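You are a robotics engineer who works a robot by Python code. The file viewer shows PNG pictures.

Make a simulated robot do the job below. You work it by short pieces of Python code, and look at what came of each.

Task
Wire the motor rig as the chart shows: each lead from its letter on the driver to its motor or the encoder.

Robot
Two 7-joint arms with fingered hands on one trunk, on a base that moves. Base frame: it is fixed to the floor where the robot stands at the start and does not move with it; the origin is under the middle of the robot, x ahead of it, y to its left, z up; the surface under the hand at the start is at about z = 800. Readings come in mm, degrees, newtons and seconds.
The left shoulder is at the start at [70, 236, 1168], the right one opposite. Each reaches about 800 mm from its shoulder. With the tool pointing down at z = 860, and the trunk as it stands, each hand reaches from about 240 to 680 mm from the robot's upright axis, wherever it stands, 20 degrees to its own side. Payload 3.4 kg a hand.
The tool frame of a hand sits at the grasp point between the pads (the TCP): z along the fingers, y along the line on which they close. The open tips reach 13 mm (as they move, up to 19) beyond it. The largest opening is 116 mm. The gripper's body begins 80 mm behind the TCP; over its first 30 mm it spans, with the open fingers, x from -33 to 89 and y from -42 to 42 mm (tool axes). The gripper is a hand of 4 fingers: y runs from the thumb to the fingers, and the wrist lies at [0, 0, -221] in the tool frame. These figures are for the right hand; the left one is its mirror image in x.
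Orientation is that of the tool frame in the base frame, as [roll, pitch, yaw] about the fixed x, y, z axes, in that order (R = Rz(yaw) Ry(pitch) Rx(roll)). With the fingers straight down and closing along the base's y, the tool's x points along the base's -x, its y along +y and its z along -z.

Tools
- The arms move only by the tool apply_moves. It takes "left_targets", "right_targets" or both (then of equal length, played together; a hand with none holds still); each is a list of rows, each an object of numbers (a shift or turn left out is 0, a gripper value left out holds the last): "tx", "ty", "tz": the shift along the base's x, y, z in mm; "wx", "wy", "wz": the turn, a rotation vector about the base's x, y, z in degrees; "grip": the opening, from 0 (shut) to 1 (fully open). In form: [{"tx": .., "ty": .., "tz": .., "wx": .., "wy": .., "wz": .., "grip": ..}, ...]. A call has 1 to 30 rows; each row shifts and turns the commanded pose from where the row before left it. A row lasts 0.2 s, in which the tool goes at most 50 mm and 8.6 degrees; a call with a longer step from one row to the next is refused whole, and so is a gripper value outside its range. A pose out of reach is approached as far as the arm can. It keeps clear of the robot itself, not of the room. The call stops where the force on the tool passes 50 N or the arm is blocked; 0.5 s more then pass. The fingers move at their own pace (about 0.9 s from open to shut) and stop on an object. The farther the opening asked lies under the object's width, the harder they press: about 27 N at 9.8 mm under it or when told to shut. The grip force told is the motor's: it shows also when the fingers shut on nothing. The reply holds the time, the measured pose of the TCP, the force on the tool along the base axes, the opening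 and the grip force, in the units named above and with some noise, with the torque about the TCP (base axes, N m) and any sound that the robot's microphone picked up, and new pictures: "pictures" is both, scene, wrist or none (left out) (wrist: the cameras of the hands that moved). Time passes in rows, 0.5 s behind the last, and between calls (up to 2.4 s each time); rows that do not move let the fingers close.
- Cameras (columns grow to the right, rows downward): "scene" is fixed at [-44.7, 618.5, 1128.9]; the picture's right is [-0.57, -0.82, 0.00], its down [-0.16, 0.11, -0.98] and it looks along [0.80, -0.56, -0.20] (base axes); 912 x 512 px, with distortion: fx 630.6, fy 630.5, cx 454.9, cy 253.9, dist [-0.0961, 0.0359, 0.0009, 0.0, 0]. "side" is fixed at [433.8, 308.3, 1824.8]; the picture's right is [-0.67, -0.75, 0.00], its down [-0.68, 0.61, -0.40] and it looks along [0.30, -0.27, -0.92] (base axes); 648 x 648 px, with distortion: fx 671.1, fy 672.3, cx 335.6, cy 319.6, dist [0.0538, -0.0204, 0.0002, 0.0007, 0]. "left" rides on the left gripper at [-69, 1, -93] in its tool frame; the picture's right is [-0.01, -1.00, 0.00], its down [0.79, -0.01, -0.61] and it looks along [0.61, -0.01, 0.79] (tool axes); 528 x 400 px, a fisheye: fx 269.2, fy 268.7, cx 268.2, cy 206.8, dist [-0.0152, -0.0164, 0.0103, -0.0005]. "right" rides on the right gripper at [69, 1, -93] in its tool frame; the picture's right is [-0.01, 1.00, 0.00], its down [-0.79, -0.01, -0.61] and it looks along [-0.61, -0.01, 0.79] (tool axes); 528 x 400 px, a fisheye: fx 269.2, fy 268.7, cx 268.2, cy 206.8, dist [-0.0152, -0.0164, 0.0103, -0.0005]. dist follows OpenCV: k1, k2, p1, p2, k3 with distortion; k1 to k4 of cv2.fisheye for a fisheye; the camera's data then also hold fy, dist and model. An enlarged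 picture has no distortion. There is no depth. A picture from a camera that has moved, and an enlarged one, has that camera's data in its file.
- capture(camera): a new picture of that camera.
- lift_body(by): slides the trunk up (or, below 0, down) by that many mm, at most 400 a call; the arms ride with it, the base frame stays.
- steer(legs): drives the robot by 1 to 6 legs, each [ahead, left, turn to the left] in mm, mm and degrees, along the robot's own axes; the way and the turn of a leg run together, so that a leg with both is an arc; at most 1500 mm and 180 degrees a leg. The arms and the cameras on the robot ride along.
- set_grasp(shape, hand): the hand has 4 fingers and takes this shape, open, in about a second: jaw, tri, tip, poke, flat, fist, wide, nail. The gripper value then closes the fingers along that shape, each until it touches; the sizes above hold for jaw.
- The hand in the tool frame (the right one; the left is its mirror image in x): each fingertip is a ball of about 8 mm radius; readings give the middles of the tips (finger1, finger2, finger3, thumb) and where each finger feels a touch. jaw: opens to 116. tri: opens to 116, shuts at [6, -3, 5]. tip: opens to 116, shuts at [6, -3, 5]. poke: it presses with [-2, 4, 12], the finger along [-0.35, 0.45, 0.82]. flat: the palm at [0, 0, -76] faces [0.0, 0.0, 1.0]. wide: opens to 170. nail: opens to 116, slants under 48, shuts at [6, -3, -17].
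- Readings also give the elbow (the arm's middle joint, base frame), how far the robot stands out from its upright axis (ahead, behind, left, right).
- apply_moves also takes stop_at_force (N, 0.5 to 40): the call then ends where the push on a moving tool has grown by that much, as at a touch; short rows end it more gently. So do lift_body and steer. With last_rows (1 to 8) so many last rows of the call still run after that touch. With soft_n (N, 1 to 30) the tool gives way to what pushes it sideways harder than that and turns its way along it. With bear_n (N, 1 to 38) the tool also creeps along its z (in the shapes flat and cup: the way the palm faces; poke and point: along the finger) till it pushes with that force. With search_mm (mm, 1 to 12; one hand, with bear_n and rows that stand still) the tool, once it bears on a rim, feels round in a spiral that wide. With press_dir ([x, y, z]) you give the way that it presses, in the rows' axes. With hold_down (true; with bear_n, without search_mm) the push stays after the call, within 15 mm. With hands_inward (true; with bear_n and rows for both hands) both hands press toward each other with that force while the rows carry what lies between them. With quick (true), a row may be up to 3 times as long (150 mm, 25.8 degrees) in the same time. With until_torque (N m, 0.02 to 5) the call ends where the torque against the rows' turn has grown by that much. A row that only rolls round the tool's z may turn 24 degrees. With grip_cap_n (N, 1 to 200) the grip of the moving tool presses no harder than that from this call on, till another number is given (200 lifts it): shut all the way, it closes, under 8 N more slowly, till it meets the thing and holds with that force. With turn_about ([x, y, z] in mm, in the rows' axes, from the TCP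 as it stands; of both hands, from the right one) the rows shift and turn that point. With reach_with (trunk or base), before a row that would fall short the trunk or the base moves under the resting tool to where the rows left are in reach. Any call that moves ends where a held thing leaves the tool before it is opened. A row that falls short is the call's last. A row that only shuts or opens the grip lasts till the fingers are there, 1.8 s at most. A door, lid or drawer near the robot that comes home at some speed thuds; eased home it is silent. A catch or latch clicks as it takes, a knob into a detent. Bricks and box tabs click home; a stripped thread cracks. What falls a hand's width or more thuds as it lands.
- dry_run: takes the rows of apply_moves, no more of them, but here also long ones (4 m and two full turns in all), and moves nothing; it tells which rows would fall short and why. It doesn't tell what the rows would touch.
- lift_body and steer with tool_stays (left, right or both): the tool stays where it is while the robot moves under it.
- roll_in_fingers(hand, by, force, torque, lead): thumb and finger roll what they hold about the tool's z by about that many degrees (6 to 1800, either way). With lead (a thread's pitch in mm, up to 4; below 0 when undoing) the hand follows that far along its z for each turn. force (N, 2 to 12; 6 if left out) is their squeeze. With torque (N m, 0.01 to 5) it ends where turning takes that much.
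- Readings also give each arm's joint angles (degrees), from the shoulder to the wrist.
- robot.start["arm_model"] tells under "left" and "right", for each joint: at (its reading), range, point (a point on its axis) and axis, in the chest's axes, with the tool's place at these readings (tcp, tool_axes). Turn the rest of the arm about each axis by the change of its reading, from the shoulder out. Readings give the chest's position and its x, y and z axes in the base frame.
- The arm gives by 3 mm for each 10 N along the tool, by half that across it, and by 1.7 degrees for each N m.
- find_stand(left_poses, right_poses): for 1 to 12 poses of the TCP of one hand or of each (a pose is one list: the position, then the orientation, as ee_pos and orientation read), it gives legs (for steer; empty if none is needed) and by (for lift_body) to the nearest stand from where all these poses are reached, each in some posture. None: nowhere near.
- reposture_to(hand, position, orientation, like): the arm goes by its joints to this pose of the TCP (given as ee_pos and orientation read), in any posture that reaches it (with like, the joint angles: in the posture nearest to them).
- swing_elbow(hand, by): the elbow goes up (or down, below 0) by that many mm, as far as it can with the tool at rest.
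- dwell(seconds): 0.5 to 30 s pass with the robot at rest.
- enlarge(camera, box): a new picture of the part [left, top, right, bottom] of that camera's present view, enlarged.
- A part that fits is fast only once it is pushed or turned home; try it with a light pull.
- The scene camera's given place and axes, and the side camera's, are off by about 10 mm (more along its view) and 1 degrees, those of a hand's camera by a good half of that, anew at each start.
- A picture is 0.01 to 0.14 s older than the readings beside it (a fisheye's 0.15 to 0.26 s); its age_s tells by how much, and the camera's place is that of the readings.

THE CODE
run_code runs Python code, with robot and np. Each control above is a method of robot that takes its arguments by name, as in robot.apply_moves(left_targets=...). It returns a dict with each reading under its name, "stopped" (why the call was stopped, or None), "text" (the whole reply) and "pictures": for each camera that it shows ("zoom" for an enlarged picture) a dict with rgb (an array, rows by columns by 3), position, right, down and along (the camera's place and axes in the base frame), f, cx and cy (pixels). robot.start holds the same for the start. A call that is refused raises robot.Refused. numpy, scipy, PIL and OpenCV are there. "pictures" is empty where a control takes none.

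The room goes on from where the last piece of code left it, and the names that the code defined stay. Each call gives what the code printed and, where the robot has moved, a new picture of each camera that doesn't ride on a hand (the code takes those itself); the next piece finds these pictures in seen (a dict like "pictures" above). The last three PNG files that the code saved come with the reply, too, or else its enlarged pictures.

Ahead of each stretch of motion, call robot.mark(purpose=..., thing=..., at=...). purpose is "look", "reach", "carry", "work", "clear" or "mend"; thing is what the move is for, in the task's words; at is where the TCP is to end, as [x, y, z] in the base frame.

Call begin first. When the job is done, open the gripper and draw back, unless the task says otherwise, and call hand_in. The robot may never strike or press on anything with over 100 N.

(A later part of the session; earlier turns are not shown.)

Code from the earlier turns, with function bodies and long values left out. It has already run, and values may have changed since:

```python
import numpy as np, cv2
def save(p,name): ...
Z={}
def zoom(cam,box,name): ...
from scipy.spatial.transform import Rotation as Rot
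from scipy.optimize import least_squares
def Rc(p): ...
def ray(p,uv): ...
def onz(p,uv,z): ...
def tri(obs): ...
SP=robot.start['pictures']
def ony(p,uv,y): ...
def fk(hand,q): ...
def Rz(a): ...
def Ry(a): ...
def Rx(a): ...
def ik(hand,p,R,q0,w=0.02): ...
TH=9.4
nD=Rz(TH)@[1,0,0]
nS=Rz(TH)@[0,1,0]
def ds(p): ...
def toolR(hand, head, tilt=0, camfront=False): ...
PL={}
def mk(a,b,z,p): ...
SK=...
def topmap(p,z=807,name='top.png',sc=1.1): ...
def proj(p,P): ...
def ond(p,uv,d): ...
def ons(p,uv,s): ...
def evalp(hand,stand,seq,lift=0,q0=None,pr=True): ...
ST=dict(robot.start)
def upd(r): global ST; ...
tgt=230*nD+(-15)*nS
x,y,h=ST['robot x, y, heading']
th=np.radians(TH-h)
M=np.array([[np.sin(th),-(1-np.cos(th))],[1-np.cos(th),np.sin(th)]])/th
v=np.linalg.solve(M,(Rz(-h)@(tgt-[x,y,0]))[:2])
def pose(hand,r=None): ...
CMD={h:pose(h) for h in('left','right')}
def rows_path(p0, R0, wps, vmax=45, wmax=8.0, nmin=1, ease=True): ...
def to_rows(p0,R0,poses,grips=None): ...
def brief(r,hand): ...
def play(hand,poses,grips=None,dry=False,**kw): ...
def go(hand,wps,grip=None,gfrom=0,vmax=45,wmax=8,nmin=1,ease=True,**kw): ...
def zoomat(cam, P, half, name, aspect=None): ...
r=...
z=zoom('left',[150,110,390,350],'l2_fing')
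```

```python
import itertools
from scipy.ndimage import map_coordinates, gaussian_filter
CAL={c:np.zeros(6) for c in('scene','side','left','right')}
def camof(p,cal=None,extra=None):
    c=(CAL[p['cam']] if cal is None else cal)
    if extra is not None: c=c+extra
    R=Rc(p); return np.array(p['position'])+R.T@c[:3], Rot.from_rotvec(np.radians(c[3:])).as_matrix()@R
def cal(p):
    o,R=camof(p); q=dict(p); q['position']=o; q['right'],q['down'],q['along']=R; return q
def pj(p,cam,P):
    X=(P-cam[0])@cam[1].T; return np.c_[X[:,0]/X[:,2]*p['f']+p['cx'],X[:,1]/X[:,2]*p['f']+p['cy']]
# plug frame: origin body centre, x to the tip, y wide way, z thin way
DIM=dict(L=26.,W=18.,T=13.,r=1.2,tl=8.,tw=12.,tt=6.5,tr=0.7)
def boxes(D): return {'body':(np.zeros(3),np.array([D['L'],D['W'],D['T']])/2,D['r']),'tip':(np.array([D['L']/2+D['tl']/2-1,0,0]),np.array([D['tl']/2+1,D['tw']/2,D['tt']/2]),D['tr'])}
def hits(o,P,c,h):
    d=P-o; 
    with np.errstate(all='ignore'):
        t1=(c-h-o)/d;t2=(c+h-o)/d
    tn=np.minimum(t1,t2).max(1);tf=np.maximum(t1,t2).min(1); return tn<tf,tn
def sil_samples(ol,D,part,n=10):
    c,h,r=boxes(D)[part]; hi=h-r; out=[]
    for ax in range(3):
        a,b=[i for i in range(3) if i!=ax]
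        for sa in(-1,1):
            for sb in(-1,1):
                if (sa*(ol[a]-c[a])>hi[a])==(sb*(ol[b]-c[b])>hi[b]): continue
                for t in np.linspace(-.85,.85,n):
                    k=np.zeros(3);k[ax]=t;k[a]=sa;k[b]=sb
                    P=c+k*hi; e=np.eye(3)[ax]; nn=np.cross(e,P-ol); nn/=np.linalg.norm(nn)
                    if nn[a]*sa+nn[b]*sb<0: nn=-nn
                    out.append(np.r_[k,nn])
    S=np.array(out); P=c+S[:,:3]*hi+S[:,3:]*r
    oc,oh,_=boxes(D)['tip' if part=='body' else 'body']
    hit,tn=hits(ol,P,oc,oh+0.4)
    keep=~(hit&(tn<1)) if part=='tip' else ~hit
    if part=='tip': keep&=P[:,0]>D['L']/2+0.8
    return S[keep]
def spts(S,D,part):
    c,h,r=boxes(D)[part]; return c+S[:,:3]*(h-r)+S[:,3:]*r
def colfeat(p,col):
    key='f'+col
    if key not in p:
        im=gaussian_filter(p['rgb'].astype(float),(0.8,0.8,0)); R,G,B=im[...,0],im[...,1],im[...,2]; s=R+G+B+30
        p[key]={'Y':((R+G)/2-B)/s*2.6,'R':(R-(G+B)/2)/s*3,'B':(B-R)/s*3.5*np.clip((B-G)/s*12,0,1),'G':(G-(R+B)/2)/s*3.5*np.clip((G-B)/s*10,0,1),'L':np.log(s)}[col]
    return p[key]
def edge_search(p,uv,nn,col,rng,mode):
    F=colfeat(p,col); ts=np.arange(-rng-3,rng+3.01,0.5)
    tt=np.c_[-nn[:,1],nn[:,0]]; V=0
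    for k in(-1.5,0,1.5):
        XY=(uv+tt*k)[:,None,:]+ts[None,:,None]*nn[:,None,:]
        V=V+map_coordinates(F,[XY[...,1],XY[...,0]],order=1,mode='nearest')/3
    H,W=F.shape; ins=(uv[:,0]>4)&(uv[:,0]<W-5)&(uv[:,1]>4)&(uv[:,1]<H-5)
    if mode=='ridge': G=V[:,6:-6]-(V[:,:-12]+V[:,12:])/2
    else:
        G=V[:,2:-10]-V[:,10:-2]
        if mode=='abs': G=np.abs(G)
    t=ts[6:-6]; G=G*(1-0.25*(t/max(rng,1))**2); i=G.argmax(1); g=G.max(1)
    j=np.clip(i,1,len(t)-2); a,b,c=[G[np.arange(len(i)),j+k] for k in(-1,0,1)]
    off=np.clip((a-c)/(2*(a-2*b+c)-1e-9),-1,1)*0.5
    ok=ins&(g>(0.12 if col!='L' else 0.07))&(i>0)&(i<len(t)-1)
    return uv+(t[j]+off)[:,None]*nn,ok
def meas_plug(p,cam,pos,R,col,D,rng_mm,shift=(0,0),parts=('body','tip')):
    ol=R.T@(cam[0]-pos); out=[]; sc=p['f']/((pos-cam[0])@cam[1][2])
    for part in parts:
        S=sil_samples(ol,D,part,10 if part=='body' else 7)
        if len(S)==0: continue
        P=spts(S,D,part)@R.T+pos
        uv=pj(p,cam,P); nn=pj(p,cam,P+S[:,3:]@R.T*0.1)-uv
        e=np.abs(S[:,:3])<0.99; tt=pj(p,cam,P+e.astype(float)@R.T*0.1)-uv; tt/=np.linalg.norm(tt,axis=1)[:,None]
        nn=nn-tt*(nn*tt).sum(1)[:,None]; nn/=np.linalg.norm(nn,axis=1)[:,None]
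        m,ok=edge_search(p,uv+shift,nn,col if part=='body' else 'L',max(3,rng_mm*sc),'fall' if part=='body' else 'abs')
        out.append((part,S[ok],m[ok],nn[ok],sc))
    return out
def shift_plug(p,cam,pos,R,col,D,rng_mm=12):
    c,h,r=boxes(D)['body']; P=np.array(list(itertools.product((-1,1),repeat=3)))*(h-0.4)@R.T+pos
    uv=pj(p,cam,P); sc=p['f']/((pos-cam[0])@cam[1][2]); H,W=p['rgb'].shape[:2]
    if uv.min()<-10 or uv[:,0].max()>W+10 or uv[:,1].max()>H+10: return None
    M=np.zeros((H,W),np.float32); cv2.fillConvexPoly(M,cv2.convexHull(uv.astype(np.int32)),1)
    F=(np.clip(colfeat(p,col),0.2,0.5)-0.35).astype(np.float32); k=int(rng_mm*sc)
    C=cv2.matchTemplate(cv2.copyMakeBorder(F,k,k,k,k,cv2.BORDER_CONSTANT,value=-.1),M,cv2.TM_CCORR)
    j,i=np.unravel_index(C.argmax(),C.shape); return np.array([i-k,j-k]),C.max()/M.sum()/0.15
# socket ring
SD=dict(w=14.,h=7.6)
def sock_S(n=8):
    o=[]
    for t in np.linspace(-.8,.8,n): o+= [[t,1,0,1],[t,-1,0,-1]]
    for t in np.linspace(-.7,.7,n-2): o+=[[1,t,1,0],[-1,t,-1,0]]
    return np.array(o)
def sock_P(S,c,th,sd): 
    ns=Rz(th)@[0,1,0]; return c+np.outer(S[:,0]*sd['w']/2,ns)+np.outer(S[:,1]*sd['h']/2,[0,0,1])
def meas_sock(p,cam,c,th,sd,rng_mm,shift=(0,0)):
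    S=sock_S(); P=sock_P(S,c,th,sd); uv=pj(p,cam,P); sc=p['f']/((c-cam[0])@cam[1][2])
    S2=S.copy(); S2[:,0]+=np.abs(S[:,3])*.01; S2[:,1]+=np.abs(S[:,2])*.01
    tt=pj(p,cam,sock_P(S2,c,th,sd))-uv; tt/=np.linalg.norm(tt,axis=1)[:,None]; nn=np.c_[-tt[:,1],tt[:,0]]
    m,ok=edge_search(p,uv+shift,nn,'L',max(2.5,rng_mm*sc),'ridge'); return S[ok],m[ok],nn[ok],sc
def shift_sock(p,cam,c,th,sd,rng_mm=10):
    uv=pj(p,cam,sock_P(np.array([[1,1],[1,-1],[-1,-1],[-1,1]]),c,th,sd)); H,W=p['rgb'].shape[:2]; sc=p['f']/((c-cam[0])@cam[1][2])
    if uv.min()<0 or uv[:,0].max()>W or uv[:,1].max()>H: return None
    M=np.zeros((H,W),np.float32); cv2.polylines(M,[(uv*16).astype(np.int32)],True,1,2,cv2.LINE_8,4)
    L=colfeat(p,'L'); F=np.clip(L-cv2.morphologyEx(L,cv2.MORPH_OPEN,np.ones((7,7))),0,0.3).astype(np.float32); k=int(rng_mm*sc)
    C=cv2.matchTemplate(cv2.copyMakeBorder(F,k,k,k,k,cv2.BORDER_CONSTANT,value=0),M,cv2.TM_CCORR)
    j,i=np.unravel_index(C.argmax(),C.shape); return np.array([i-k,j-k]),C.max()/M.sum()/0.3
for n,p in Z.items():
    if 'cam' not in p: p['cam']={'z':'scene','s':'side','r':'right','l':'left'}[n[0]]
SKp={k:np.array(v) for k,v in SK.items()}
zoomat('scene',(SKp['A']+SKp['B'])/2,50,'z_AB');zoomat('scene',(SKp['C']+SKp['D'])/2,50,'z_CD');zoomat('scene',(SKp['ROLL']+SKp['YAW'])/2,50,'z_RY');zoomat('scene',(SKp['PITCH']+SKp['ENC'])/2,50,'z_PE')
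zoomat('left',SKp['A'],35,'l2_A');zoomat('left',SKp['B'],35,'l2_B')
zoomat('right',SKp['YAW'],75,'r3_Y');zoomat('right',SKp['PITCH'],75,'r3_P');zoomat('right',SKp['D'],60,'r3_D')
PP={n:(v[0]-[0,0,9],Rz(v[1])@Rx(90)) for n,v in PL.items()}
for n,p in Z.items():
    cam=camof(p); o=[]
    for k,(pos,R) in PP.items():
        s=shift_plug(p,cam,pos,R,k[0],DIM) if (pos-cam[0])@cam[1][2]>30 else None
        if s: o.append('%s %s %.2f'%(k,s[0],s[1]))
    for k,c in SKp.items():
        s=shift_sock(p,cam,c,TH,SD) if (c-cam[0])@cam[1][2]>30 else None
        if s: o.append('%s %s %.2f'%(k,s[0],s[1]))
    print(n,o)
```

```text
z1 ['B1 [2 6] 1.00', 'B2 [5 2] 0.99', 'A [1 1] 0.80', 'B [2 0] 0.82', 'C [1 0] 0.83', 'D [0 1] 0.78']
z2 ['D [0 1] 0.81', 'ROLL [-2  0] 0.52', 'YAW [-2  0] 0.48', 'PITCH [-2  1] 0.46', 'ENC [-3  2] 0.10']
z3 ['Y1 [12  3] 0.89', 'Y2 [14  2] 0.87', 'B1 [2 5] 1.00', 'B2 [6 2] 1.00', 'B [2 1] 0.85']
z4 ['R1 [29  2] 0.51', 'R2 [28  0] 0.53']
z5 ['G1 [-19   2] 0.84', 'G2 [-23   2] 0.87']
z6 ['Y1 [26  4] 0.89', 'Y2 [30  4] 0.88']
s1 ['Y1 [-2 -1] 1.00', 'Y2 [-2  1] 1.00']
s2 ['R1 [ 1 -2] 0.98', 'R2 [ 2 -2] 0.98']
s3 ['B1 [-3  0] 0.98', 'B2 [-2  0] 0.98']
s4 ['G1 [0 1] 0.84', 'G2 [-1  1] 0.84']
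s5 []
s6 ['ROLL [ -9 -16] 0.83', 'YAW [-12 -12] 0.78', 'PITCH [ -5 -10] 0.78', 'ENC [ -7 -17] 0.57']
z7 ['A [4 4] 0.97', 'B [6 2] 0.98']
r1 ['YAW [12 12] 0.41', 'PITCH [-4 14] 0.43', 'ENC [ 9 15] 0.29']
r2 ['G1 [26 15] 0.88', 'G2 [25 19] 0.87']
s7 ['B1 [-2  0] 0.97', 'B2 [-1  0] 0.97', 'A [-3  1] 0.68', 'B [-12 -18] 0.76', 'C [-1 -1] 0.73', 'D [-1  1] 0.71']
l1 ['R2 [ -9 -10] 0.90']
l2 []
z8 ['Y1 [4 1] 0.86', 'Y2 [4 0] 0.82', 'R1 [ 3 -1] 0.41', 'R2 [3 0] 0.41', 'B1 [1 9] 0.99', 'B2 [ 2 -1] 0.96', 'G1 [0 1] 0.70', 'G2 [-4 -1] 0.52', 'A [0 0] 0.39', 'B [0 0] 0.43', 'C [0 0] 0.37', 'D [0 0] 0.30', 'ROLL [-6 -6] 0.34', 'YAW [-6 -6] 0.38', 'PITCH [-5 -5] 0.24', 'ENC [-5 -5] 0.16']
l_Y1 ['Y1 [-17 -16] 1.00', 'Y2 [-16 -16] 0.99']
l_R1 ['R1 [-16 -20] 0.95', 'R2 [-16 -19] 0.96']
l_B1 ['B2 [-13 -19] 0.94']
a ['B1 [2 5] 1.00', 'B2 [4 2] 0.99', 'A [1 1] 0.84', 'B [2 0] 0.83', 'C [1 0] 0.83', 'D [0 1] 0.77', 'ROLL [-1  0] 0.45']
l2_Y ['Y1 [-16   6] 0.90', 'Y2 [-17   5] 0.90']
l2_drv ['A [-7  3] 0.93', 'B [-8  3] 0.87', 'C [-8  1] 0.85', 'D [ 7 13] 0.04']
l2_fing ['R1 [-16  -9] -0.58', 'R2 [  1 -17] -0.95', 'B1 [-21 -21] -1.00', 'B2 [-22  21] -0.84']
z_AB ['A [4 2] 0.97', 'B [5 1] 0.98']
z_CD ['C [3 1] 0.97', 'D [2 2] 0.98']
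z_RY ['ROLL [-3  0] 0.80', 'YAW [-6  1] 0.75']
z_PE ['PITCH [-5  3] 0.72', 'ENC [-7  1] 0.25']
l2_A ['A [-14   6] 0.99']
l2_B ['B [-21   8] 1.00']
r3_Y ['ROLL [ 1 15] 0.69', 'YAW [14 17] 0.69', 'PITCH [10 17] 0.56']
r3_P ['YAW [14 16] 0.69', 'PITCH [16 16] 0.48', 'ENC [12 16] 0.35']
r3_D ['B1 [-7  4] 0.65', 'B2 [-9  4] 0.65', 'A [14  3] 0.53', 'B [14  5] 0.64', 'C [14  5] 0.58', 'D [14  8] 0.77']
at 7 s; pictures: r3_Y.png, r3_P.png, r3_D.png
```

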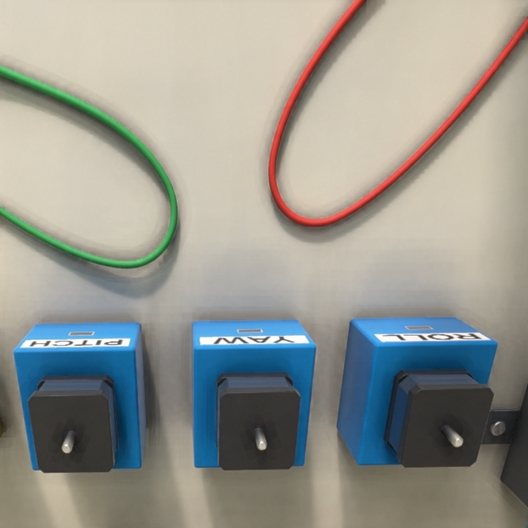

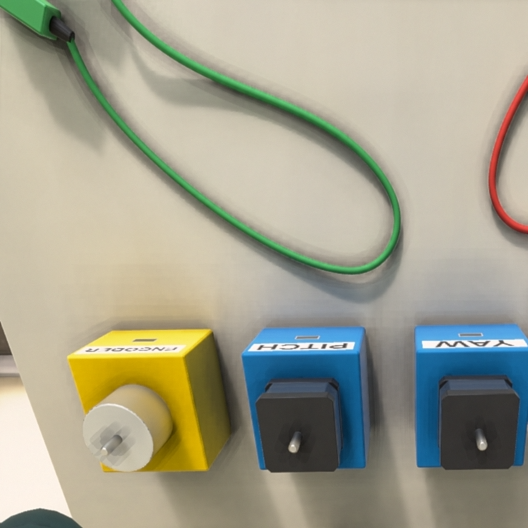

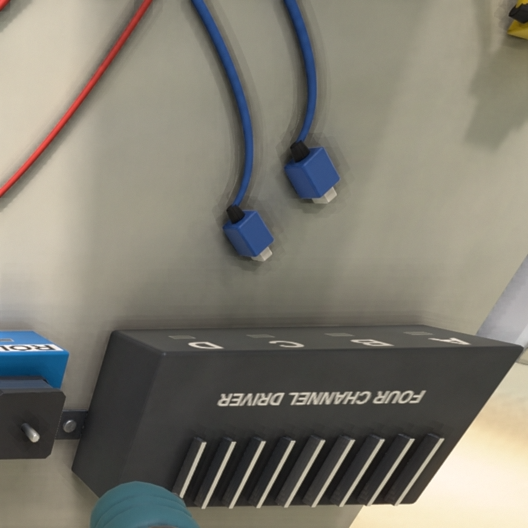

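```python
_cf=colfeat
def colfeat(p,col):
    if col=='M':
        if 'fM' not in p: p['fM']=np.log(gaussian_filter(p['rgb'].astype(float),(0.7,0.7,0)).min(2)*3+90)
        return p['fM']
    return _cf(p,col)
def meas_sock(p,cam,c,th,sd,rng_mm,shift=(0,0)):
    S=sock_S(); P=sock_P(S,c,th,sd); uv=pj(p,cam,P); sc=p['f']/((c-cam[0])@cam[1][2])
    S2=S.copy(); S2[:,0]+=np.abs(S[:,3])*.01; S2[:,1]+=np.abs(S[:,2])*.01
    tt=pj(p,cam,sock_P(S2,c,th,sd))-uv; tt/=np.linalg.norm(tt,axis=1)[:,None]; nn=np.c_[-tt[:,1],tt[:,0]]
    m,ok=edge_search(p,uv+shift,nn,'M',max(2.5,rng_mm*sc),'ridge'); return S[ok],m[ok],nn[ok],sc
def shift_sock(p,cam,c,th,sd,rng_mm=10):
    uv=pj(p,cam,sock_P(np.array([[1,1],[1,-1],[-1,-1],[-1,1]]),c,th,sd)); H,W=p['rgb'].shape[:2]; sc=p['f']/((c-cam[0])@cam[1][2])
    if uv.min()<0 or uv[:,0].max()>W or uv[:,1].max()>H: return None
    M=np.zeros((H,W),np.float32); cv2.polylines(M,[(uv*16).astype(np.int32)],True,1,2,cv2.LINE_8,4)
    L=colfeat(p,'M'); F=np.clip(L-cv2.morphologyEx(L,cv2.MORPH_OPEN,np.ones((7,7))),0,0.3).astype(np.float32); k=max(2,int(rng_mm*sc))
    C=cv2.matchTemplate(cv2.copyMakeBorder(F,k,k,k,k,cv2.BORDER_CONSTANT,value=0),M,cv2.TM_CCORR)
    j,i=np.unravel_index(C.argmax(),C.shape); return np.array([i-k,j-k]),C.max()/M.sum()/0.3
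PAIRS=[('z3','B1'),('z3','B2'),('z4','R1'),('z4','R2'),('z5','G1'),('z5','G2'),('z6','Y1'),('z6','Y2'),('s1','Y1'),('s1','Y2'),('s2','R1'),('s2','R2'),('s3','B1'),('s3','B2'),('s4','G1'),('s4','G2'),
 ('r2','G1'),('r2','G2'),('l_Y1','Y1'),('l_Y1','Y2'),('l_R1','R1'),('l_R1','R2'),('l_B1','B2'),('l2_Y','Y1'),('l2_Y','Y2'),('r3_D','B1'),('r3_D','B2'),('l1','R2')]
SPAIRS=[('z_AB','A',3),('z_AB','B',3),('z_CD','C',3),('z_CD','D',3),('z_RY','ROLL',3),('z_RY','YAW',3),('z_PE','PITCH',3),('z_PE','ENC',3),('l2_A','A',6),('l2_B','B',6),('l2_drv','C',6),
 ('s7','A',2),('s7','C',2),('s7','D',2),('s6','ROLL',2),('s6','YAW',2),('s6','PITCH',2),('s6','ENC',2),('r1','YAW',9),('r1','PITCH',9),('r1','ENC',9),('r3_Y','YAW',8),('r3_Y','ROLL',8),('r3_P','PITCH',8)]
MANSH={('r1','YAW'):(399,175.5),('r1','PITCH'):(246,198.5),('r1','ENC'):(98.5,219),('r3_Y','YAW'):(250,330.5),('r3_Y','ROLL'):(419,328),('r3_P','PITCH'):(307,337.5)}
tp,tR=Z['l2_fing']['tool']
def tips(w,z=4.5): return np.array([[-19,w/2+8,z],[19,w/2+8,z],[19,-w/2-8,z],[-19,-w/2-8,z]])
TW=tips(42)@tR.T+tp
print(pj(Z['l2_fing'],camof(Z['l2_fing']),TW),pj(Z['a'],camof(Z['a']),TW))
PTS=[('l2_fing',TW[0],(108,133),0.4),('l2_fing',TW[3],(364,136),0.4),('l2_fing',TW[1],(131,258),0.4),('l2_fing',TW[2],(344,261),0.4),('a',TW[3],(385,252),0.8),('a',TW[0],(459,303),1.2),('a',TW[1],(570,283),1.2)]
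def station(n):
    p=Z[n]; return (p['cam'],)+tuple(np.round(p['position'],1)) if p['cam'] in('left','right') else None
X={}
for c in CAL: X['c'+c]=np.zeros(6)
for n in set([a[0] for a in PAIRS+SPAIRS+PTS]):
    if station(n): X[station(n)]=np.zeros(6)
for k,(pos,R) in PP.items(): X[k]=np.array([pos[0],pos[1],PL[k][1]])
X['tab']=np.array([804.]); X['row']=np.array([785.,838.,9.4]); X['dim']=np.array(list(DIM.values())); X['sd']=np.array([14,7.6])
for k,c in SKp.items(): X['s'+k]=np.array([c@nS])
def unpack(x,keys,X):
    o=dict(X);i=0
    for k in keys: n=len(X[k]);o[k]=x[i:i+n];i+=n
    return o
def gcam(X,n): return camof(Z[n],X['c'+Z[n]['cam']],X.get(station(n)))
def gplug(X,k):
    D=dict(zip(DIM,X['dim'])); return np.array([X[k][0],X[k][1],X['tab'][0]+D['W']/2]),Rz(X[k][2])@Rx(90),D
def gsock(X,k): return Rz(X['row'][2])@[X['row'][0],X['s'+k][0],X['row'][1]],X['row'][2],dict(w=X['sd'][0],h=X['sd'][1])
def ba(X,first,rng):
    ME=[];MS=[]
    for n,k in PAIRS:
        pos,R,D=gplug(X,k);cam=gcam(X,n); sh=shift_plug(Z[n],cam,pos,R,k[0],D)[0] if first else np.zeros(2)
        ME+=[(n,k)+m for m in meas_plug(Z[n],cam,pos,R,k[0],D,rng,sh)]
    for n,k,rr in SPAIRS:
        c,th,sd=gsock(X,k);cam=gcam(X,n); sh=np.zeros(2)
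        if first: sh=np.array(MANSH[(n,k)])-pj(Z[n],cam,c[None])[0] if (n,k) in MANSH else shift_sock(Z[n],cam,c,th,sd,rr)[0]
        MS.append((n,k)+meas_sock(Z[n],cam,c,th,sd,rng*.7,sh))
    keys=list(X)
    def f(x,rep=False):
        Y=unpack(x,keys,X); o=[]; cams={n:gcam(Y,n) for n in set([a[0] for a in PAIRS+SPAIRS+PTS])}; pl={k:gplug(Y,k) for k in PP}
        for n,k,part,S,m,nn,sc in ME:
            pos,R,D=pl[k]; e=((pj(Z[n],cams[n],spts(S,D,part)@R.T+pos)-m)*nn).sum(1)/sc; o.append(e/0.4)
            if rep and len(e): print(n,k,part,len(e),'%.2f'%np.median(np.abs(e)),end='; ')
        for n,k,S,m,nn,sc in MS:
            e=((pj(Z[n],cams[n],sock_P(S,*gsock(Y,k)))-m)*nn).sum(1)/sc; o.append(e/0.3)
            if rep and len(e): print(n,k,len(e),'%.2f'%np.median(np.abs(e)),end='; ')
        for n,P,uv,sg in PTS:
            e=(pj(Z[n],cams[n],P[None])[0]-uv)*((P-cams[n][0])@cams[n][1][2])/Z[n]['f']; o.append(e/sg)
            if rep: print(n,e,end='; ')
        for k in keys:
            if isinstance(k,tuple): o.append(Y[k]/[.5,.5,.5,.1,.1,.1])
        for c in('scene','side'): o.append(Y['c'+c]/[12,12,16,1.5,1.5,1.5])
        for c in('left','right'): o.append(Y['c'+c]/[6,6,6,1,1,1])
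        o.append((Y['dim'][[3,7]]-[1.2,.7])/.3)
        return np.concatenate(o)
    s=least_squares(f,np.concatenate([X[k] for k in keys]),loss='soft_l1',max_nfev=15,x_scale='jac')
    if not first: f(s.x,rng<0.9)
    return unpack(s.x,keys,X)
X=ba(X,True,1.3);X=ba(X,False,1.2);X=ba(X,False,0.8)
np.set_printoptions(precision=2,suppress=True)
print()
for k,v in X.items(): print(k,v)
```

```text
[[122.8 119.2]
 [146.  246.8]
 [361.6 247.6]
 [384.4 120.5]] [[446.2 301.5]
 [558.  281.5]
 [482.7 240.3]
 [376.2 257.9]]
z3 B1 body 34 0.09; z3 B1 tip 24 0.09; z3 B2 body 35 0.10; z3 B2 tip 24 0.10; z4 R1 body 52 0.02; z4 R1 tip 24 0.02; z4 R2 body 53 0.05; z4 R2 tip 24 0.03; z5 G1 body 26 0.02; z5 G1 tip 17 0.06; z5 G2 body 40 0.03; z5 G2 tip 19 0.05; z6 Y1 body 41 0.06; z6 Y1 tip 24 0.03; z6 Y2 body 42 0.08; z6 Y2 tip 24 0.04; s1 Y1 body 51 0.08; s1 Y1 tip 24 0.08; s1 Y2 body 51 0.04; s1 Y2 tip 24 0.05; s2 R1 body 51 0.09; s2 R1 tip 24 0.03; s2 R2 body 51 0.09; s2 R2 tip 24 0.01; s3 B1 body 46 0.09; s3 B1 tip 24 0.09; s3 B2 body 48 0.13; s3 B2 tip 24 0.13; s4 G1 body 39 0.05; s4 G1 tip 20 0.10; s4 G2 body 40 0.04; s4 G2 tip 20 0.10; r2 G1 body 44 0.07; r2 G1 tip 24 0.09; r2 G2 body 45 0.06; r2 G2 tip 24 0.08; l_Y1 Y1 body 51 0.26; l_Y1 Y1 tip 23 0.08; l_Y1 Y2 body 50 0.12; l_Y1 Y2 tip 23 0.15; l_R1 R1 body 38 0.03; l_R1 R1 tip 23 0.05; l_R1 R2 body 38 0.04; l_R1 R2 tip 23 0.06; l_B1 B2 body 51 0.17; l_B1 B2 tip 24 0.04; l2_Y Y1 body 51 0.13; l2_Y Y1 tip 24 0.09; l2_Y Y2 body 48 0.12; l2_Y Y2 tip 24 0.10; r3_D B1 body 42 0.17; r3_D B1 tip 18 0.10; r3_D B2 body 40 0.19; r3_D B2 tip 19 0.09; l1 R2 body 29 0.18; l1 R2 tip 24 0.17; z_AB A 28 0.06; z_AB B 28 0.04; z_CD C 28 0.04; z_CD D 28 0.02; z_RY ROLL 28 0.03; z_RY YAW 28 0.03; z_PE PITCH 28 0.03; z_PE ENC 28 0.05; l2_A A 28 0.05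; l2_B B 28 0.04; l2_drv C 28 0.04; s7 A 28 0.02; s7 C 28 0.02; s7 D 28 0.05; s6 ROLL 28 0.06; s6 YAW 28 0.07; s6 PITCH 28 0.03; s6 ENC 23 0.34; r1 YAW 28 0.05; r1 PITCH 28 0.07; r1 ENC 28 0.36; r3_Y YAW 27 0.59; r3_Y ROLL 28 0.55; r3_P PITCH 24 0.59; l2_fing [-1.1  0.2]; l2_fing [0.  0.3]; l2_fing [-0.5 -0.3]; l2_fing [-0.1 -0.4]; a [0.4 2. ]; a [-0. -0.]; a [ 0.5 -0.3]; 
cscene [-8.81 -2.57  8.84  0.3  -0.29 -0.15]
cside [-0.8   1.06 11.65  0.11  0.2   0.33]
cleft [ 4.72 -6.87 -0.23  1.03 -0.11  0.53]
cright [ 0.8   0.74 -4.52 -0.2   0.15 -0.46]
('left', np.float64(634.2), np.float64(280.5), np.float64(1235.1)) [-0.    0.15  0.22  0.07  0.09  0.06]
('left', np.float64(587.3), np.float64(403.9), np.float64(1023.0)) [-0.36  1.6  -0.34 -0.09  0.01 -0.01]
('right', np.float64(726.2), np.float64(-61.6), np.float64(1252.8)) [ 0.47  0.3   0.03  0.02 -0.03  0.01]
('right', np.float64(473.4), np.float64(-174.4), np.float64(1252.8)) [-0.05 -0.29 -0.06 -0.02  0.04 -0.02]
('left', np.float64(442.0), np.float64(179.3), np.float64(1233.8)) [ 0.49  0.11  0.06  0.03 -0.11 -0.1 ]
Y1 [582.82 340.27  89.2 ]
Y2 [543.1  340.59  89.52]
R1 [468.47 177.15 150.7 ]
R2 [448.87 142.33 150.75]
B1 [698.62 236.31  60.67]
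B2 [663.92 256.    60.82]
G1 [ 689.23 -257.58 -112.58]
G2 [ 652.16 -242.61 -112.48]
tab [803.63]
row [785.74 837.33   9.7 ]
dim [25.77 17.74 12.88  1.71  8.05 12.02  5.98  0.89]
sd [13.89  7.87]
sA [242.36]
sB [188.56]
sC [134.71]
sD [80.82]
sROLL [-42.79]
sYAW [-142.47]
sPITCH [-242.17]
sENC [-341.95]
at 7 s; pictures: none, as the robot has not moved
```

```python
for c in CAL: CAL[c]=X['c'+c].copy()
DIM=dict(zip(DIM,X['dim'])); SD=dict(w=X['sd'][0],h=X['sd'][1]); ZT=X['tab'][0]
TH=X['row'][2]; nD=Rz(TH)@[1,0,0]; nS=Rz(TH)@[0,1,0]
SKp={k:gsock(X,k)[0] for k in SKp}; PP={k:gplug(X,k)[:2] for k in PP}
FP=np.array([-19,0,4.5]); TILT=-5; UP=np.array([0,0,1.])
def tcp_for(pin,R): return pin-R@FP
def pinch_of(hand):
    p,R=pose(hand); return p+R@FP
def head_of(R): return np.degrees(np.arctan2(R[1,0],R[0,0]))
def topple_pts(k,side,w):
    # side=+1: it falls to its right. Places of the pinch middle.
    pos,R=PP[k]; h=head_of(R); f=Rz(h)@[1,0,0]; u=-side*(Rz(h)@[0,1,0])
    piv=np.array([pos[0],pos[1],ZT])+u*6.5-f*4
    return h,[piv+u*(a+w/2+8)+UP*b for a,b in[(-23.5,15),(-21,15),(-15.6,18.7),(-10,20.7),(-4.8,21.8)]]
h,TP=topple_pts('Y1',1,36); Rg=toolR('left',h,TILT,True)
robot.mark(purpose='reach',thing='yellow lead',at=list(map(float,tcp_for(TP[0],Rg))))
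r=go('left',[(tcp_for(TP[0]+UP*35,Rg),Rg),(tcp_for(TP[0],Rg),Rg)],grip=36/116,vmax=25)
print(r['left_fingertips'],pinch_of('left'),TP[0])
zoomat('left',PP['Y1'][0],110,'a');zoomat('scene',PP['Y1'][0],60,'b');
```

```text
t 8.5 stopped None | left [590.6, 315.8, 825.6] [-180.0, -4.9, -91.0] F [-0.6, 0.1, 0.3] M [0.02, 0.0, 0.0] w 35.2 gf 0.0
   > left joints allow a turn about the tool's z of: [210.0, -130.0]
[[-18.3, 25.7, 4.5], [19.6, 26.4, 4.9], [18.8, -25.5, 4.3], [-18.7, -26.3, 5.1]] [590.92 334.34 819.49] [591.76 336.14 818.63]
at 9 s; pictures: scene, side, a.png, b.png
```

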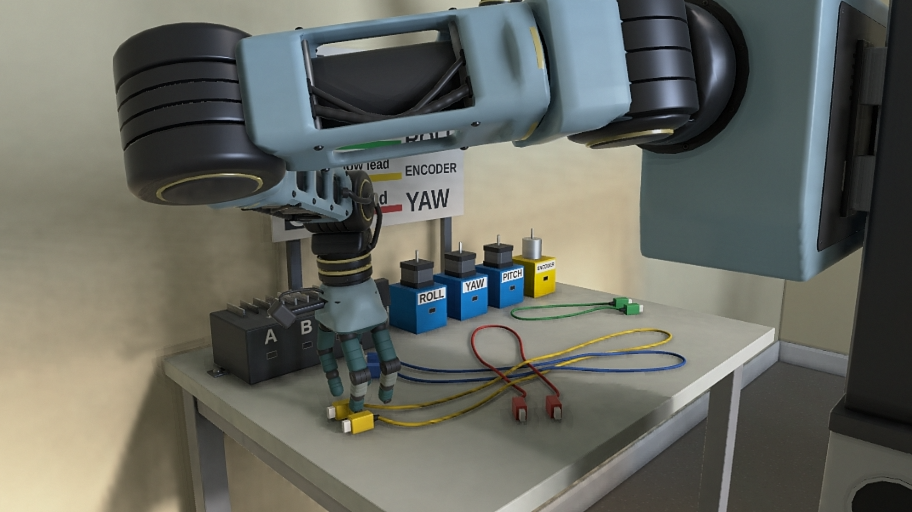

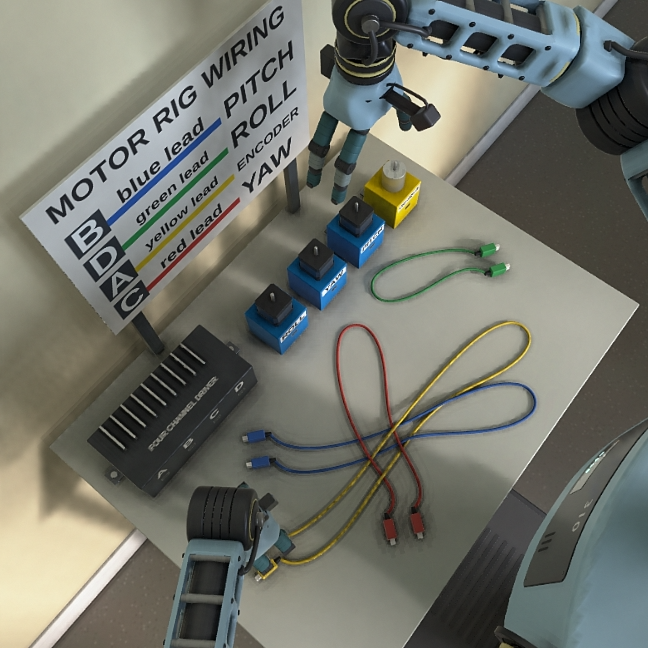

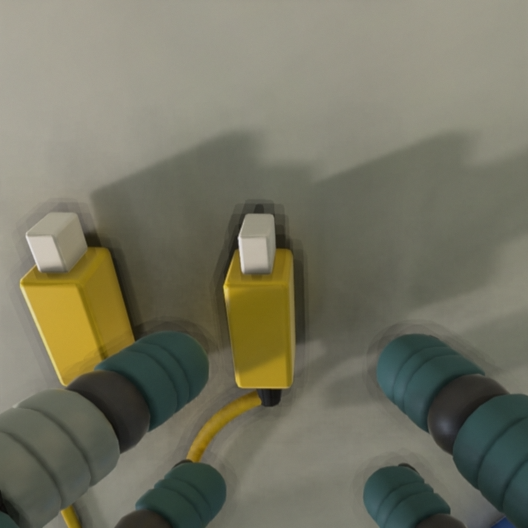

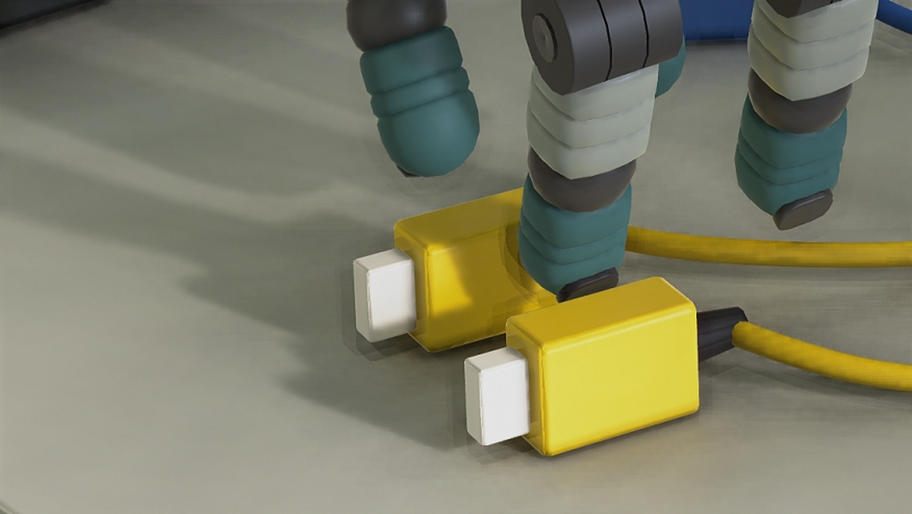

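```python
def draw_box(im,p,cam,pos,R,c,h,col):
    C=np.array(list(itertools.product((-1,1),repeat=3))); uv=pj(p,cam,(c+C*h)@R.T+pos)
    for i in range(8):
        for j in range(i):
            if np.abs(C[i]-C[j]).sum()==2: cv2.line(im,tuple((uv[i]*16).astype(int)),tuple((uv[j]*16).astype(int)),col,1,cv2.LINE_AA,4)
def overlay(p,name,plugs=(),balls=(),socks=(),cam=None,pts=None):
    im=p['rgb'].copy(); cam=cam or camof(p)
    for pos,R in plugs:
        for c,h,r in boxes(DIM).values(): draw_box(im,p,cam,pos,R,c,h-0.3*r,(255,0,255))
    for b in balls:
        d=b-cam[0];L=np.linalg.norm(d);d/=L;a=np.cross(d,[.3,.5,.8]);a/=np.linalg.norm(a);bb=np.cross(d,a);t=np.linspace(0,2*np.pi,40)
        uv=pj(p,cam,b+8*(np.outer(np.cos(t),a)+np.outer(np.sin(t),bb))); cv2.polylines(im,[(uv*16).astype(np.int32)],True,(255,128,0),1,cv2.LINE_AA,4)
    for c in socks:
        uv=pj(p,cam,sock_P(np.array([[1,1],[1,-1],[-1,-1],[-1,1]]),c,TH,SD)); cv2.polylines(im,[(uv*16).astype(np.int32)],True,(0,255,0),1,cv2.LINE_AA,4)
    if pts is not None:
        for q in pts: cv2.circle(im,(int(round(q[0])),int(round(q[1]))),1,(0,255,255),-1)
    save(im,name+'.png')
def tipsW(hand):
    p,R=pose(hand); return tips(ST[hand+'_width'])@R.T+p
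overlay(Z['a'],'oa',[PP['Y1'],PP['Y2']],tipsW('left'));overlay(Z['b'],'ob',[PP['Y1'],PP['Y2']],tipsW('left'))
print(Z['a']['position'],pose('left')[1].T@(Z['a']['position']-pose('left')[0]), Z['l2_fing']['tool'][1].T@(Z['l2_fing']['position']-Z['l2_fing']['tool'][0]))
```

```text
[591.6 393.6 913. ] [-70.06   0.36 -93.73] [-69.34  -0.8  -92.7 ]
at 9 s; pictures: oa.png, ob.png
```

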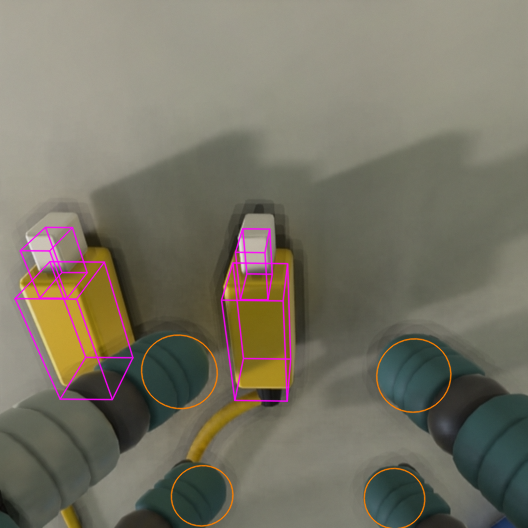

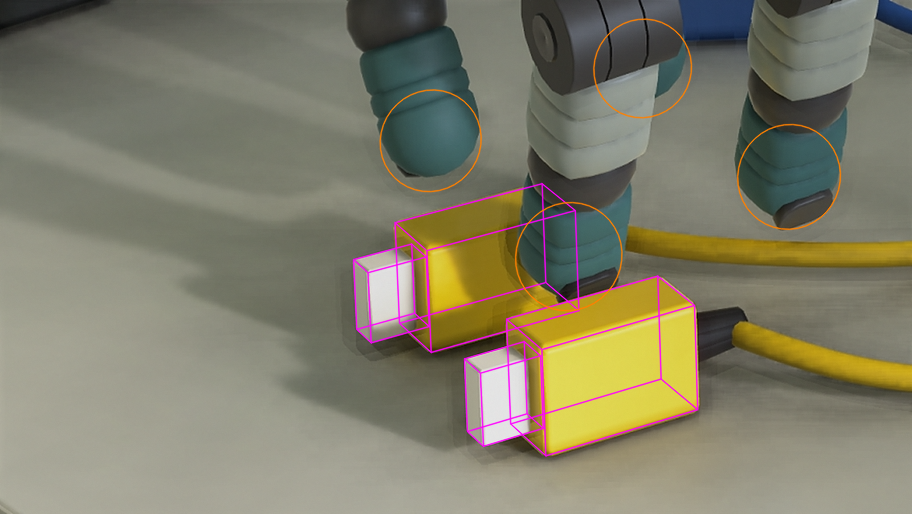

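```python
Z['l3']=Z['a']; Z['z_b3']=Z['b']
PAIRS+=[('l3','Y1'),('l3','Y2')]; X[station('l3')]=np.zeros(6)
TW=tipsW('left'); print(pj(Z['l3'],camof(Z['l3']),TW),pj(Z['z_b3'],camof(Z['z_b3']),TW))
PTS=[q[:3]+(1.0,) for q in PTS if q[0]=='l2_fing']+[('l3',TW[0],(174,367),1.0),('l3',TW[3],(412,371),1.0),('l3',TW[1],(198,493),1.0),('l3',TW[2],(392,496),1.0),('z_b3',TW[3],(429,131),1.0),('z_b3',TW[0],(572,250),1.0),('z_b3',TW[1],(788,172),1.0)]
PAIRS=[a for a in PAIRS if a[0]!='l1']; SPAIRS=[a for a in SPAIRS if not a[0].startswith('r3')]
# known sizes fix the scale
X=ba(X,True,1.3);X=ba(X,False,1.2);X=ba(X,False,0.8)
print()
for k,v in X.items(): print(k,v)
```

```text
[[179.71 371.73]
 [202.1  495.11]
 [393.78 497.9 ]
 [412.82 375.4 ]] [[568.42 256.03]
 [788.68 176.28]
 [642.28  67.86]
 [430.32 140.22]]
z3 B1 body 34 0.10; z3 B1 tip 24 0.06; z3 B2 body 35 0.11; z3 B2 tip 24 0.07; z4 R1 body 52 0.02; z4 R1 tip 24 0.02; z4 R2 body 53 0.03; z4 R2 tip 24 0.02; z5 G1 body 27 0.03; z5 G1 tip 17 0.04; z5 G2 body 40 0.02; z5 G2 tip 19 0.06; z6 Y1 body 41 0.06; z6 Y1 tip 24 0.04; z6 Y2 body 41 0.07; z6 Y2 tip 24 0.03; s1 Y1 body 51 0.07; s1 Y1 tip 24 0.07; s1 Y2 body 51 0.05; s1 Y2 tip 24 0.07; s2 R1 body 51 0.10; s2 R1 tip 24 0.02; s2 R2 body 51 0.10; s2 R2 tip 24 0.03; s3 B1 body 48 0.09; s3 B1 tip 24 0.06; s3 B2 body 49 0.14; s3 B2 tip 24 0.12; s4 G1 body 39 0.04; s4 G1 tip 20 0.10; s4 G2 body 40 0.05; s4 G2 tip 20 0.07; r2 G1 body 44 0.09; r2 G1 tip 24 0.09; r2 G2 body 45 0.08; r2 G2 tip 24 0.10; l_Y1 Y1 body 51 0.28; l_Y1 Y1 tip 22 0.10; l_Y1 Y2 body 50 0.14; l_Y1 Y2 tip 22 0.14; l_R1 R1 body 39 0.05; l_R1 R1 tip 22 0.05; l_R1 R2 body 39 0.03; l_R1 R2 tip 23 0.06; l_B1 B2 body 51 0.19; l_B1 B2 tip 24 0.05; l2_Y Y1 body 51 0.15; l2_Y Y1 tip 24 0.07; l2_Y Y2 body 50 0.21; l2_Y Y2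 tip 24 0.06; r3_D B1 body 42 0.18; r3_D B1 tip 18 0.11; r3_D B2 body 40 0.15; r3_D B2 tip 19 0.08; l3 Y1 body 49 0.29; l3 Y1 tip 24 0.10; l3 Y2 body 26 0.23; l3 Y2 tip 24 0.10; z_AB A 28 0.07; z_AB B 28 0.05; z_CD C 28 0.04; z_CD D 28 0.04; z_RY ROLL 28 0.02; z_RY YAW 28 0.03; z_PE PITCH 28 0.02; z_PE ENC 28 0.05; l2_A A 28 0.05; l2_B B 28 0.03; l2_drv C 28 0.04; s7 A 28 0.02; s7 C 28 0.02; s7 D 28 0.05; s6 ROLL 28 0.05; s6 YAW 28 0.09; s6 PITCH 28 0.04; s6 ENC 23 0.35; r1 YAW 28 0.04; r1 PITCH 28 0.06; r1 ENC 28 0.33; l2_fing [-0.94  0.97]; l2_fing [-0.27  1.24]; l2_fing [-0.49  0.31]; l2_fing [-0.49  0.34]; l3 [ 1.74 -0.89]; l3 [ 0.1  -0.75]; l3 [ 1.4  -1.66]; l3 [ 0.32 -1.5 ]; z_b3 [ 0.87 -0.03]; z_b3 [-0.14 -0.72]; z_b3 [ 0.29 -0.85]; 
cscene [-7.27 -2.43  3.47  0.3  -0.2  -0.13]
cside [-0.01 -1.26  5.82  0.15  0.25  0.41]
cleft [ 4.62 -5.59 -1.45  0.99 -0.09  0.69]
cright [-4.59  0.58 -5.83 -0.01 -0.11 -0.52]
('left', np.float64(634.2), np.float64(280.5), np.float64(1235.1)) [ 0.1  -0.14 -0.09  0.05  0.03 -0.01]
('left', np.float64(587.3), np.float64(403.9), np.float64(1023.0)) [-0.13 -0.37  0.08 -0.09 -0.02 -0.05]
('right', np.float64(726.2), np.float64(-61.6), np.float64(1252.8)) [ 0.09  0.32 -0.31  0.09 -0.02 -0.11]
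('right', np.float64(473.4), np.float64(-174.4), np.float64(1252.8)) [-0.12 -0.31  0.27 -0.09  0.02  0.09]
('left', np.float64(442.0), np.float64(179.3), np.float64(1233.8)) [-0. -0.  0.  0.  0.  0.]
Y1 [582.77 340.93  89.19]
Y2 [542.8  341.18  89.84]
R1 [467.87 176.33 150.83]
R2 [448.16 141.2  150.77]
B1 [699.72 236.34  60.73]
B2 [664.69 256.14  60.94]
G1 [ 690.98 -261.25 -112.47]
G2 [ 653.62 -246.29 -112.33]
tab [801.94]
row [787.39 835.9    9.78]
dim [25.97 17.86 12.93  1.62  8.08 12.08  6.    0.79]
sd [14.04  7.97]
sA [242.15]
sB [187.94]
sC [133.68]
sD [79.37]
sROLL [-45.18]
sYAW [-145.49]
sPITCH [-246.01]
sENC [-346.45]
('left', np.float64(591.6), np.float64(393.6), np.float64(913.0)) [ 0.05  0.69 -0.    0.03 -0.01  0.08]
at 9 s; pictures: none, as the robot has not moved
```

```python
def apply_cal():
    global DIM,SD,ZT,TH,nD,nS,SKp
    for c in CAL: CAL[c]=X['c'+c].copy()
    DIM=dict(zip(DIM,X['dim'])); SD=dict(w=X['sd'][0],h=X['sd'][1]); ZT=X['tab'][0]
    TH=X['row'][2]; nD=Rz(TH)@[1,0,0]; nS=Rz(TH)@[0,1,0]
    SKp={k:gsock(X,k)[0] for k in SKp}
apply_cal(); PP={k:gplug(X,k)[:2] for k in PP}
LOG={'left':[],'right':[]}
def logm(hand,p=None,tl=None):
    p=p or robot.capture(camera=hand)['pictures'][hand]; tp,tR=tl or pose(hand)
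    LOG[hand].append((tR.T@(p['position']-tp),Rc(p)@tR)); return p
for h_ in('left','right'): logm(h_,SP[h_],pose(h_,robot.start))
for n in('l_Y1','l2_Y','l3'): logm('left',Z[n],Z[n]['tool'])
logm('right',Z['r3_Y'],Z['r3_Y']['tool'])
def mount(hand):
    return np.mean([a for a,b in LOG[hand]],0),Rot.from_matrix([b for a,b in LOG[hand]]).mean().as_matrix()
def tool_from(p,hand):
    t,M=mount(hand); R=Rc(p).T@M; return p['position']-R@t,R
def sync(hand,log=True):
    p=logm(hand) if log else robot.capture(camera=hand)['pictures'][hand]
    tp,tR=tool_from(p,hand); e=tp-CMD[hand][0]; w=Rot.from_matrix(tR@CMD[hand][1].T).as_rotvec(degrees=True)
    print('sync',hand,'pos',tp,'off from plan',e,w); CMD[hand]=(tp,tR); return tp,tR
print([a for a,b in LOG['left']],mount('left')[0])
sync('left',False)
h,TP=topple_pts('Y1',1,36); Rg=toolR('left',h,TILT,True)
robot.mark(purpose='work',thing='yellow lead',at=list(map(float,tcp_for(TP[-1],Rg))))
r=go('left',[(tcp_for(q,Rg),Rg) for q in TP[1:]],vmax=5,ease=False)
sync('left')
zoomat('left',PP['Y1'][0],110,'a');zoomat('scene',PP['Y1'][0],60,'b');
```

```text
[array([-70.8 ,   2.52, -92.5 ]), array([-68.86,   0.42, -92.92]), array([-69.34,  -0.8 , -92.7 ]), array([-70.06,   0.36, -93.73])] [-69.76   0.62 -92.96]
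sync left pos [590.56 316.18 826.31] off from plan [-0.94 -1.43  1.55] [ 0.12  0.12 -0.3 ]
t 10.0 stopped None | left [608.8, 318.3, 827.9] [179.9, -4.9, -90.7] F [0.8, 0.7, -0.6] M [-0.02, 0.01, -0.02] w 35.2 gf 0.1
   > left joints allow a turn about the tool's z of: [210.0, -130.0]
sync left pos [610.48 317.51 828.59] off from plan [ 0.33 -0.49 -1.29] [0.03 0.19 0.26]
at 10 s; pictures: scene, side, a.png, b.png
```

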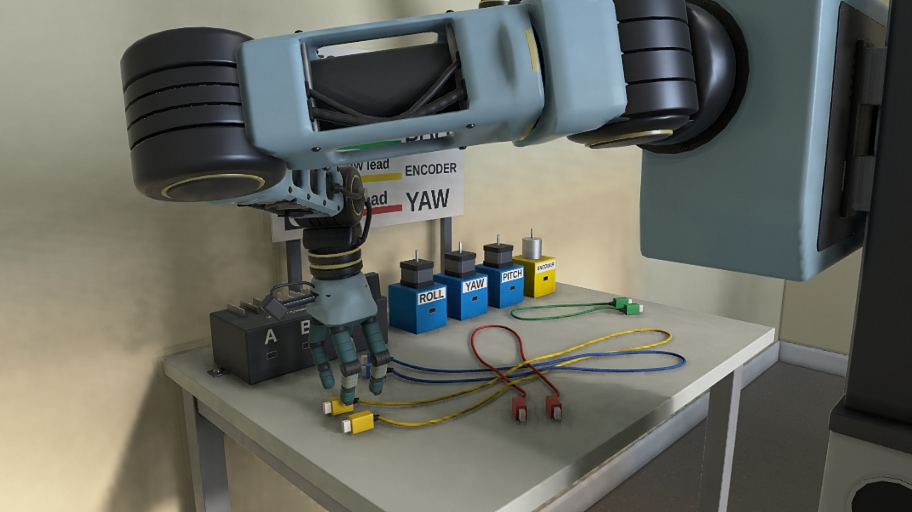

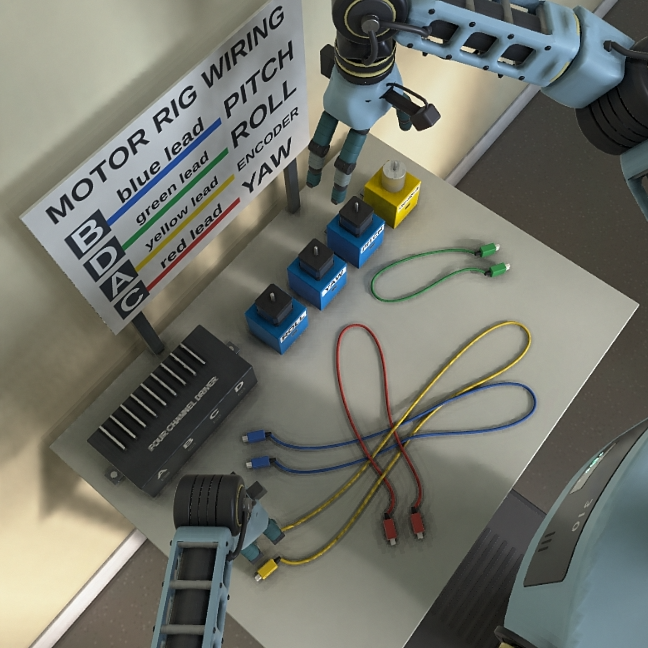

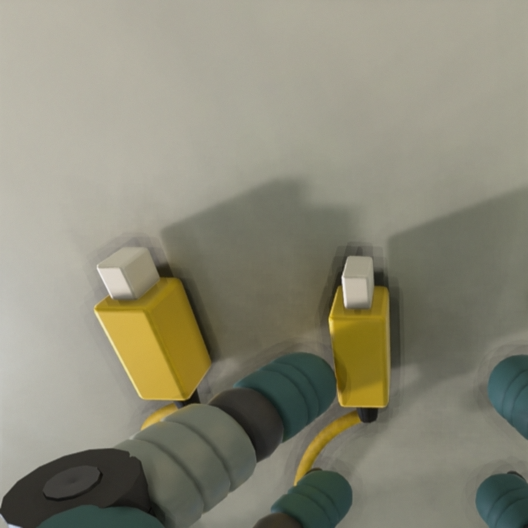

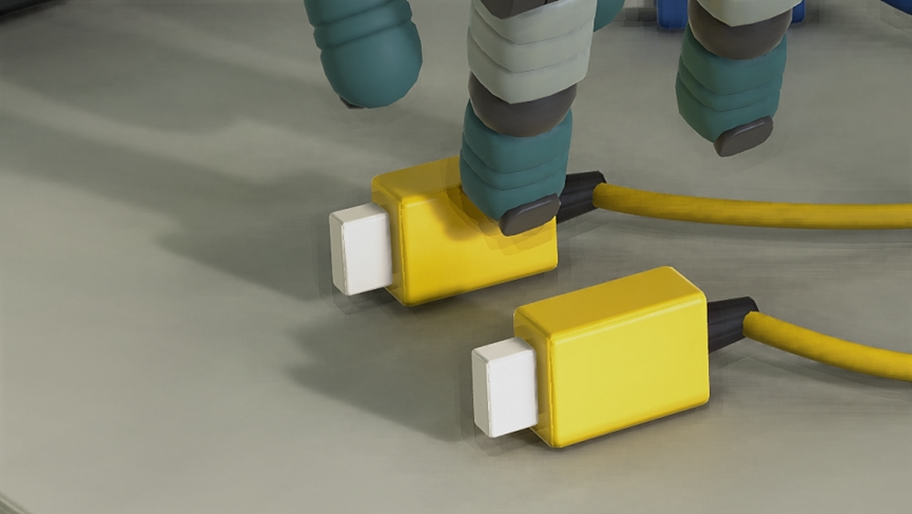

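```python
def fit_plug(pics,col,pos,R,shift=True,rngs=(1.5,1.0,0.7),name=None,flat=False,prior=None,cams=None):
    pos=np.array(pos,float); cams=cams or [camof(p) for p in pics]
    for it,rng in enumerate(rngs):
        ME=[]
        for p,cam in zip(pics,cams):
            sh=np.zeros(2)
            if shift and it==0:
                s=shift_plug(p,cam,pos,R,col,DIM,8 if shift is True else shift); sh=s[0] if s else sh
            ME+=[(p,cam)+m for m in meas_plug(p,cam,pos,R,col,DIM,rng,sh)]
        def f(x):
            RR=R@Rot.from_rotvec(np.radians(x[3:])).as_matrix()
            o=[((pj(p,cam,spts(S,DIM,part)@RR.T+pos+x[:3])-m)*nn).sum(1)/sc/0.2 for p,cam,part,S,m,nn,sc in ME if len(S)]
            o.append(x/np.array([8,8,8,20,20,20]))
            if prior is not None: o.append(prior(pos+x[:3],RR))
            return np.concatenate(o)
        s=least_squares(f,np.zeros(6),loss='cauchy' if it else 'soft_l1'); pos=pos+s.x[:3]; R=R@Rot.from_rotvec(np.radians(s.x[3:])).as_matrix()
    e=np.abs(s.fun[:-6])*.2
    print('fit',col,pos,'roll,pitch,yaw',Rot.from_matrix(R).as_euler('xyz',degrees=True),'n',len(e),'med %.2f'%np.median(e),'inl %.2f'%(e<.4).mean())
    if name:
        for i,(p,cam) in enumerate(zip(pics,cams)):
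            pts=[m for pp,_,_,_,m,_,_ in ME if pp is p and len(m)]
            overlay(p,name+str(i),[(pos,R)],cam=cam,pts=np.vstack(pts) if pts else None)
    return pos,R
PP['Y1']=fit_plug([Z['a'],Z['b']],'Y',PP['Y1'][0]+[14,0,0],PP['Y1'][1],rngs=(2,1.5,1,.7),name='o')
print(tipsW('left'))
zoomat('scene',PP['Y1'][0]+[-20,-80,0],90,'c');
```

```text
fit Y [596.36 339.71 810.76] roll,pitch,yaw [95.57 -0.36 87.28] n 124 med 0.06 inl 0.91
[[583.42 337.16 821.84]
 [582.96 299.3  825.08]
 [634.15 298.67 824.99]
 [634.62 336.53 821.75]]
at 10 s; pictures: o0.png, o1.png, c.png
```

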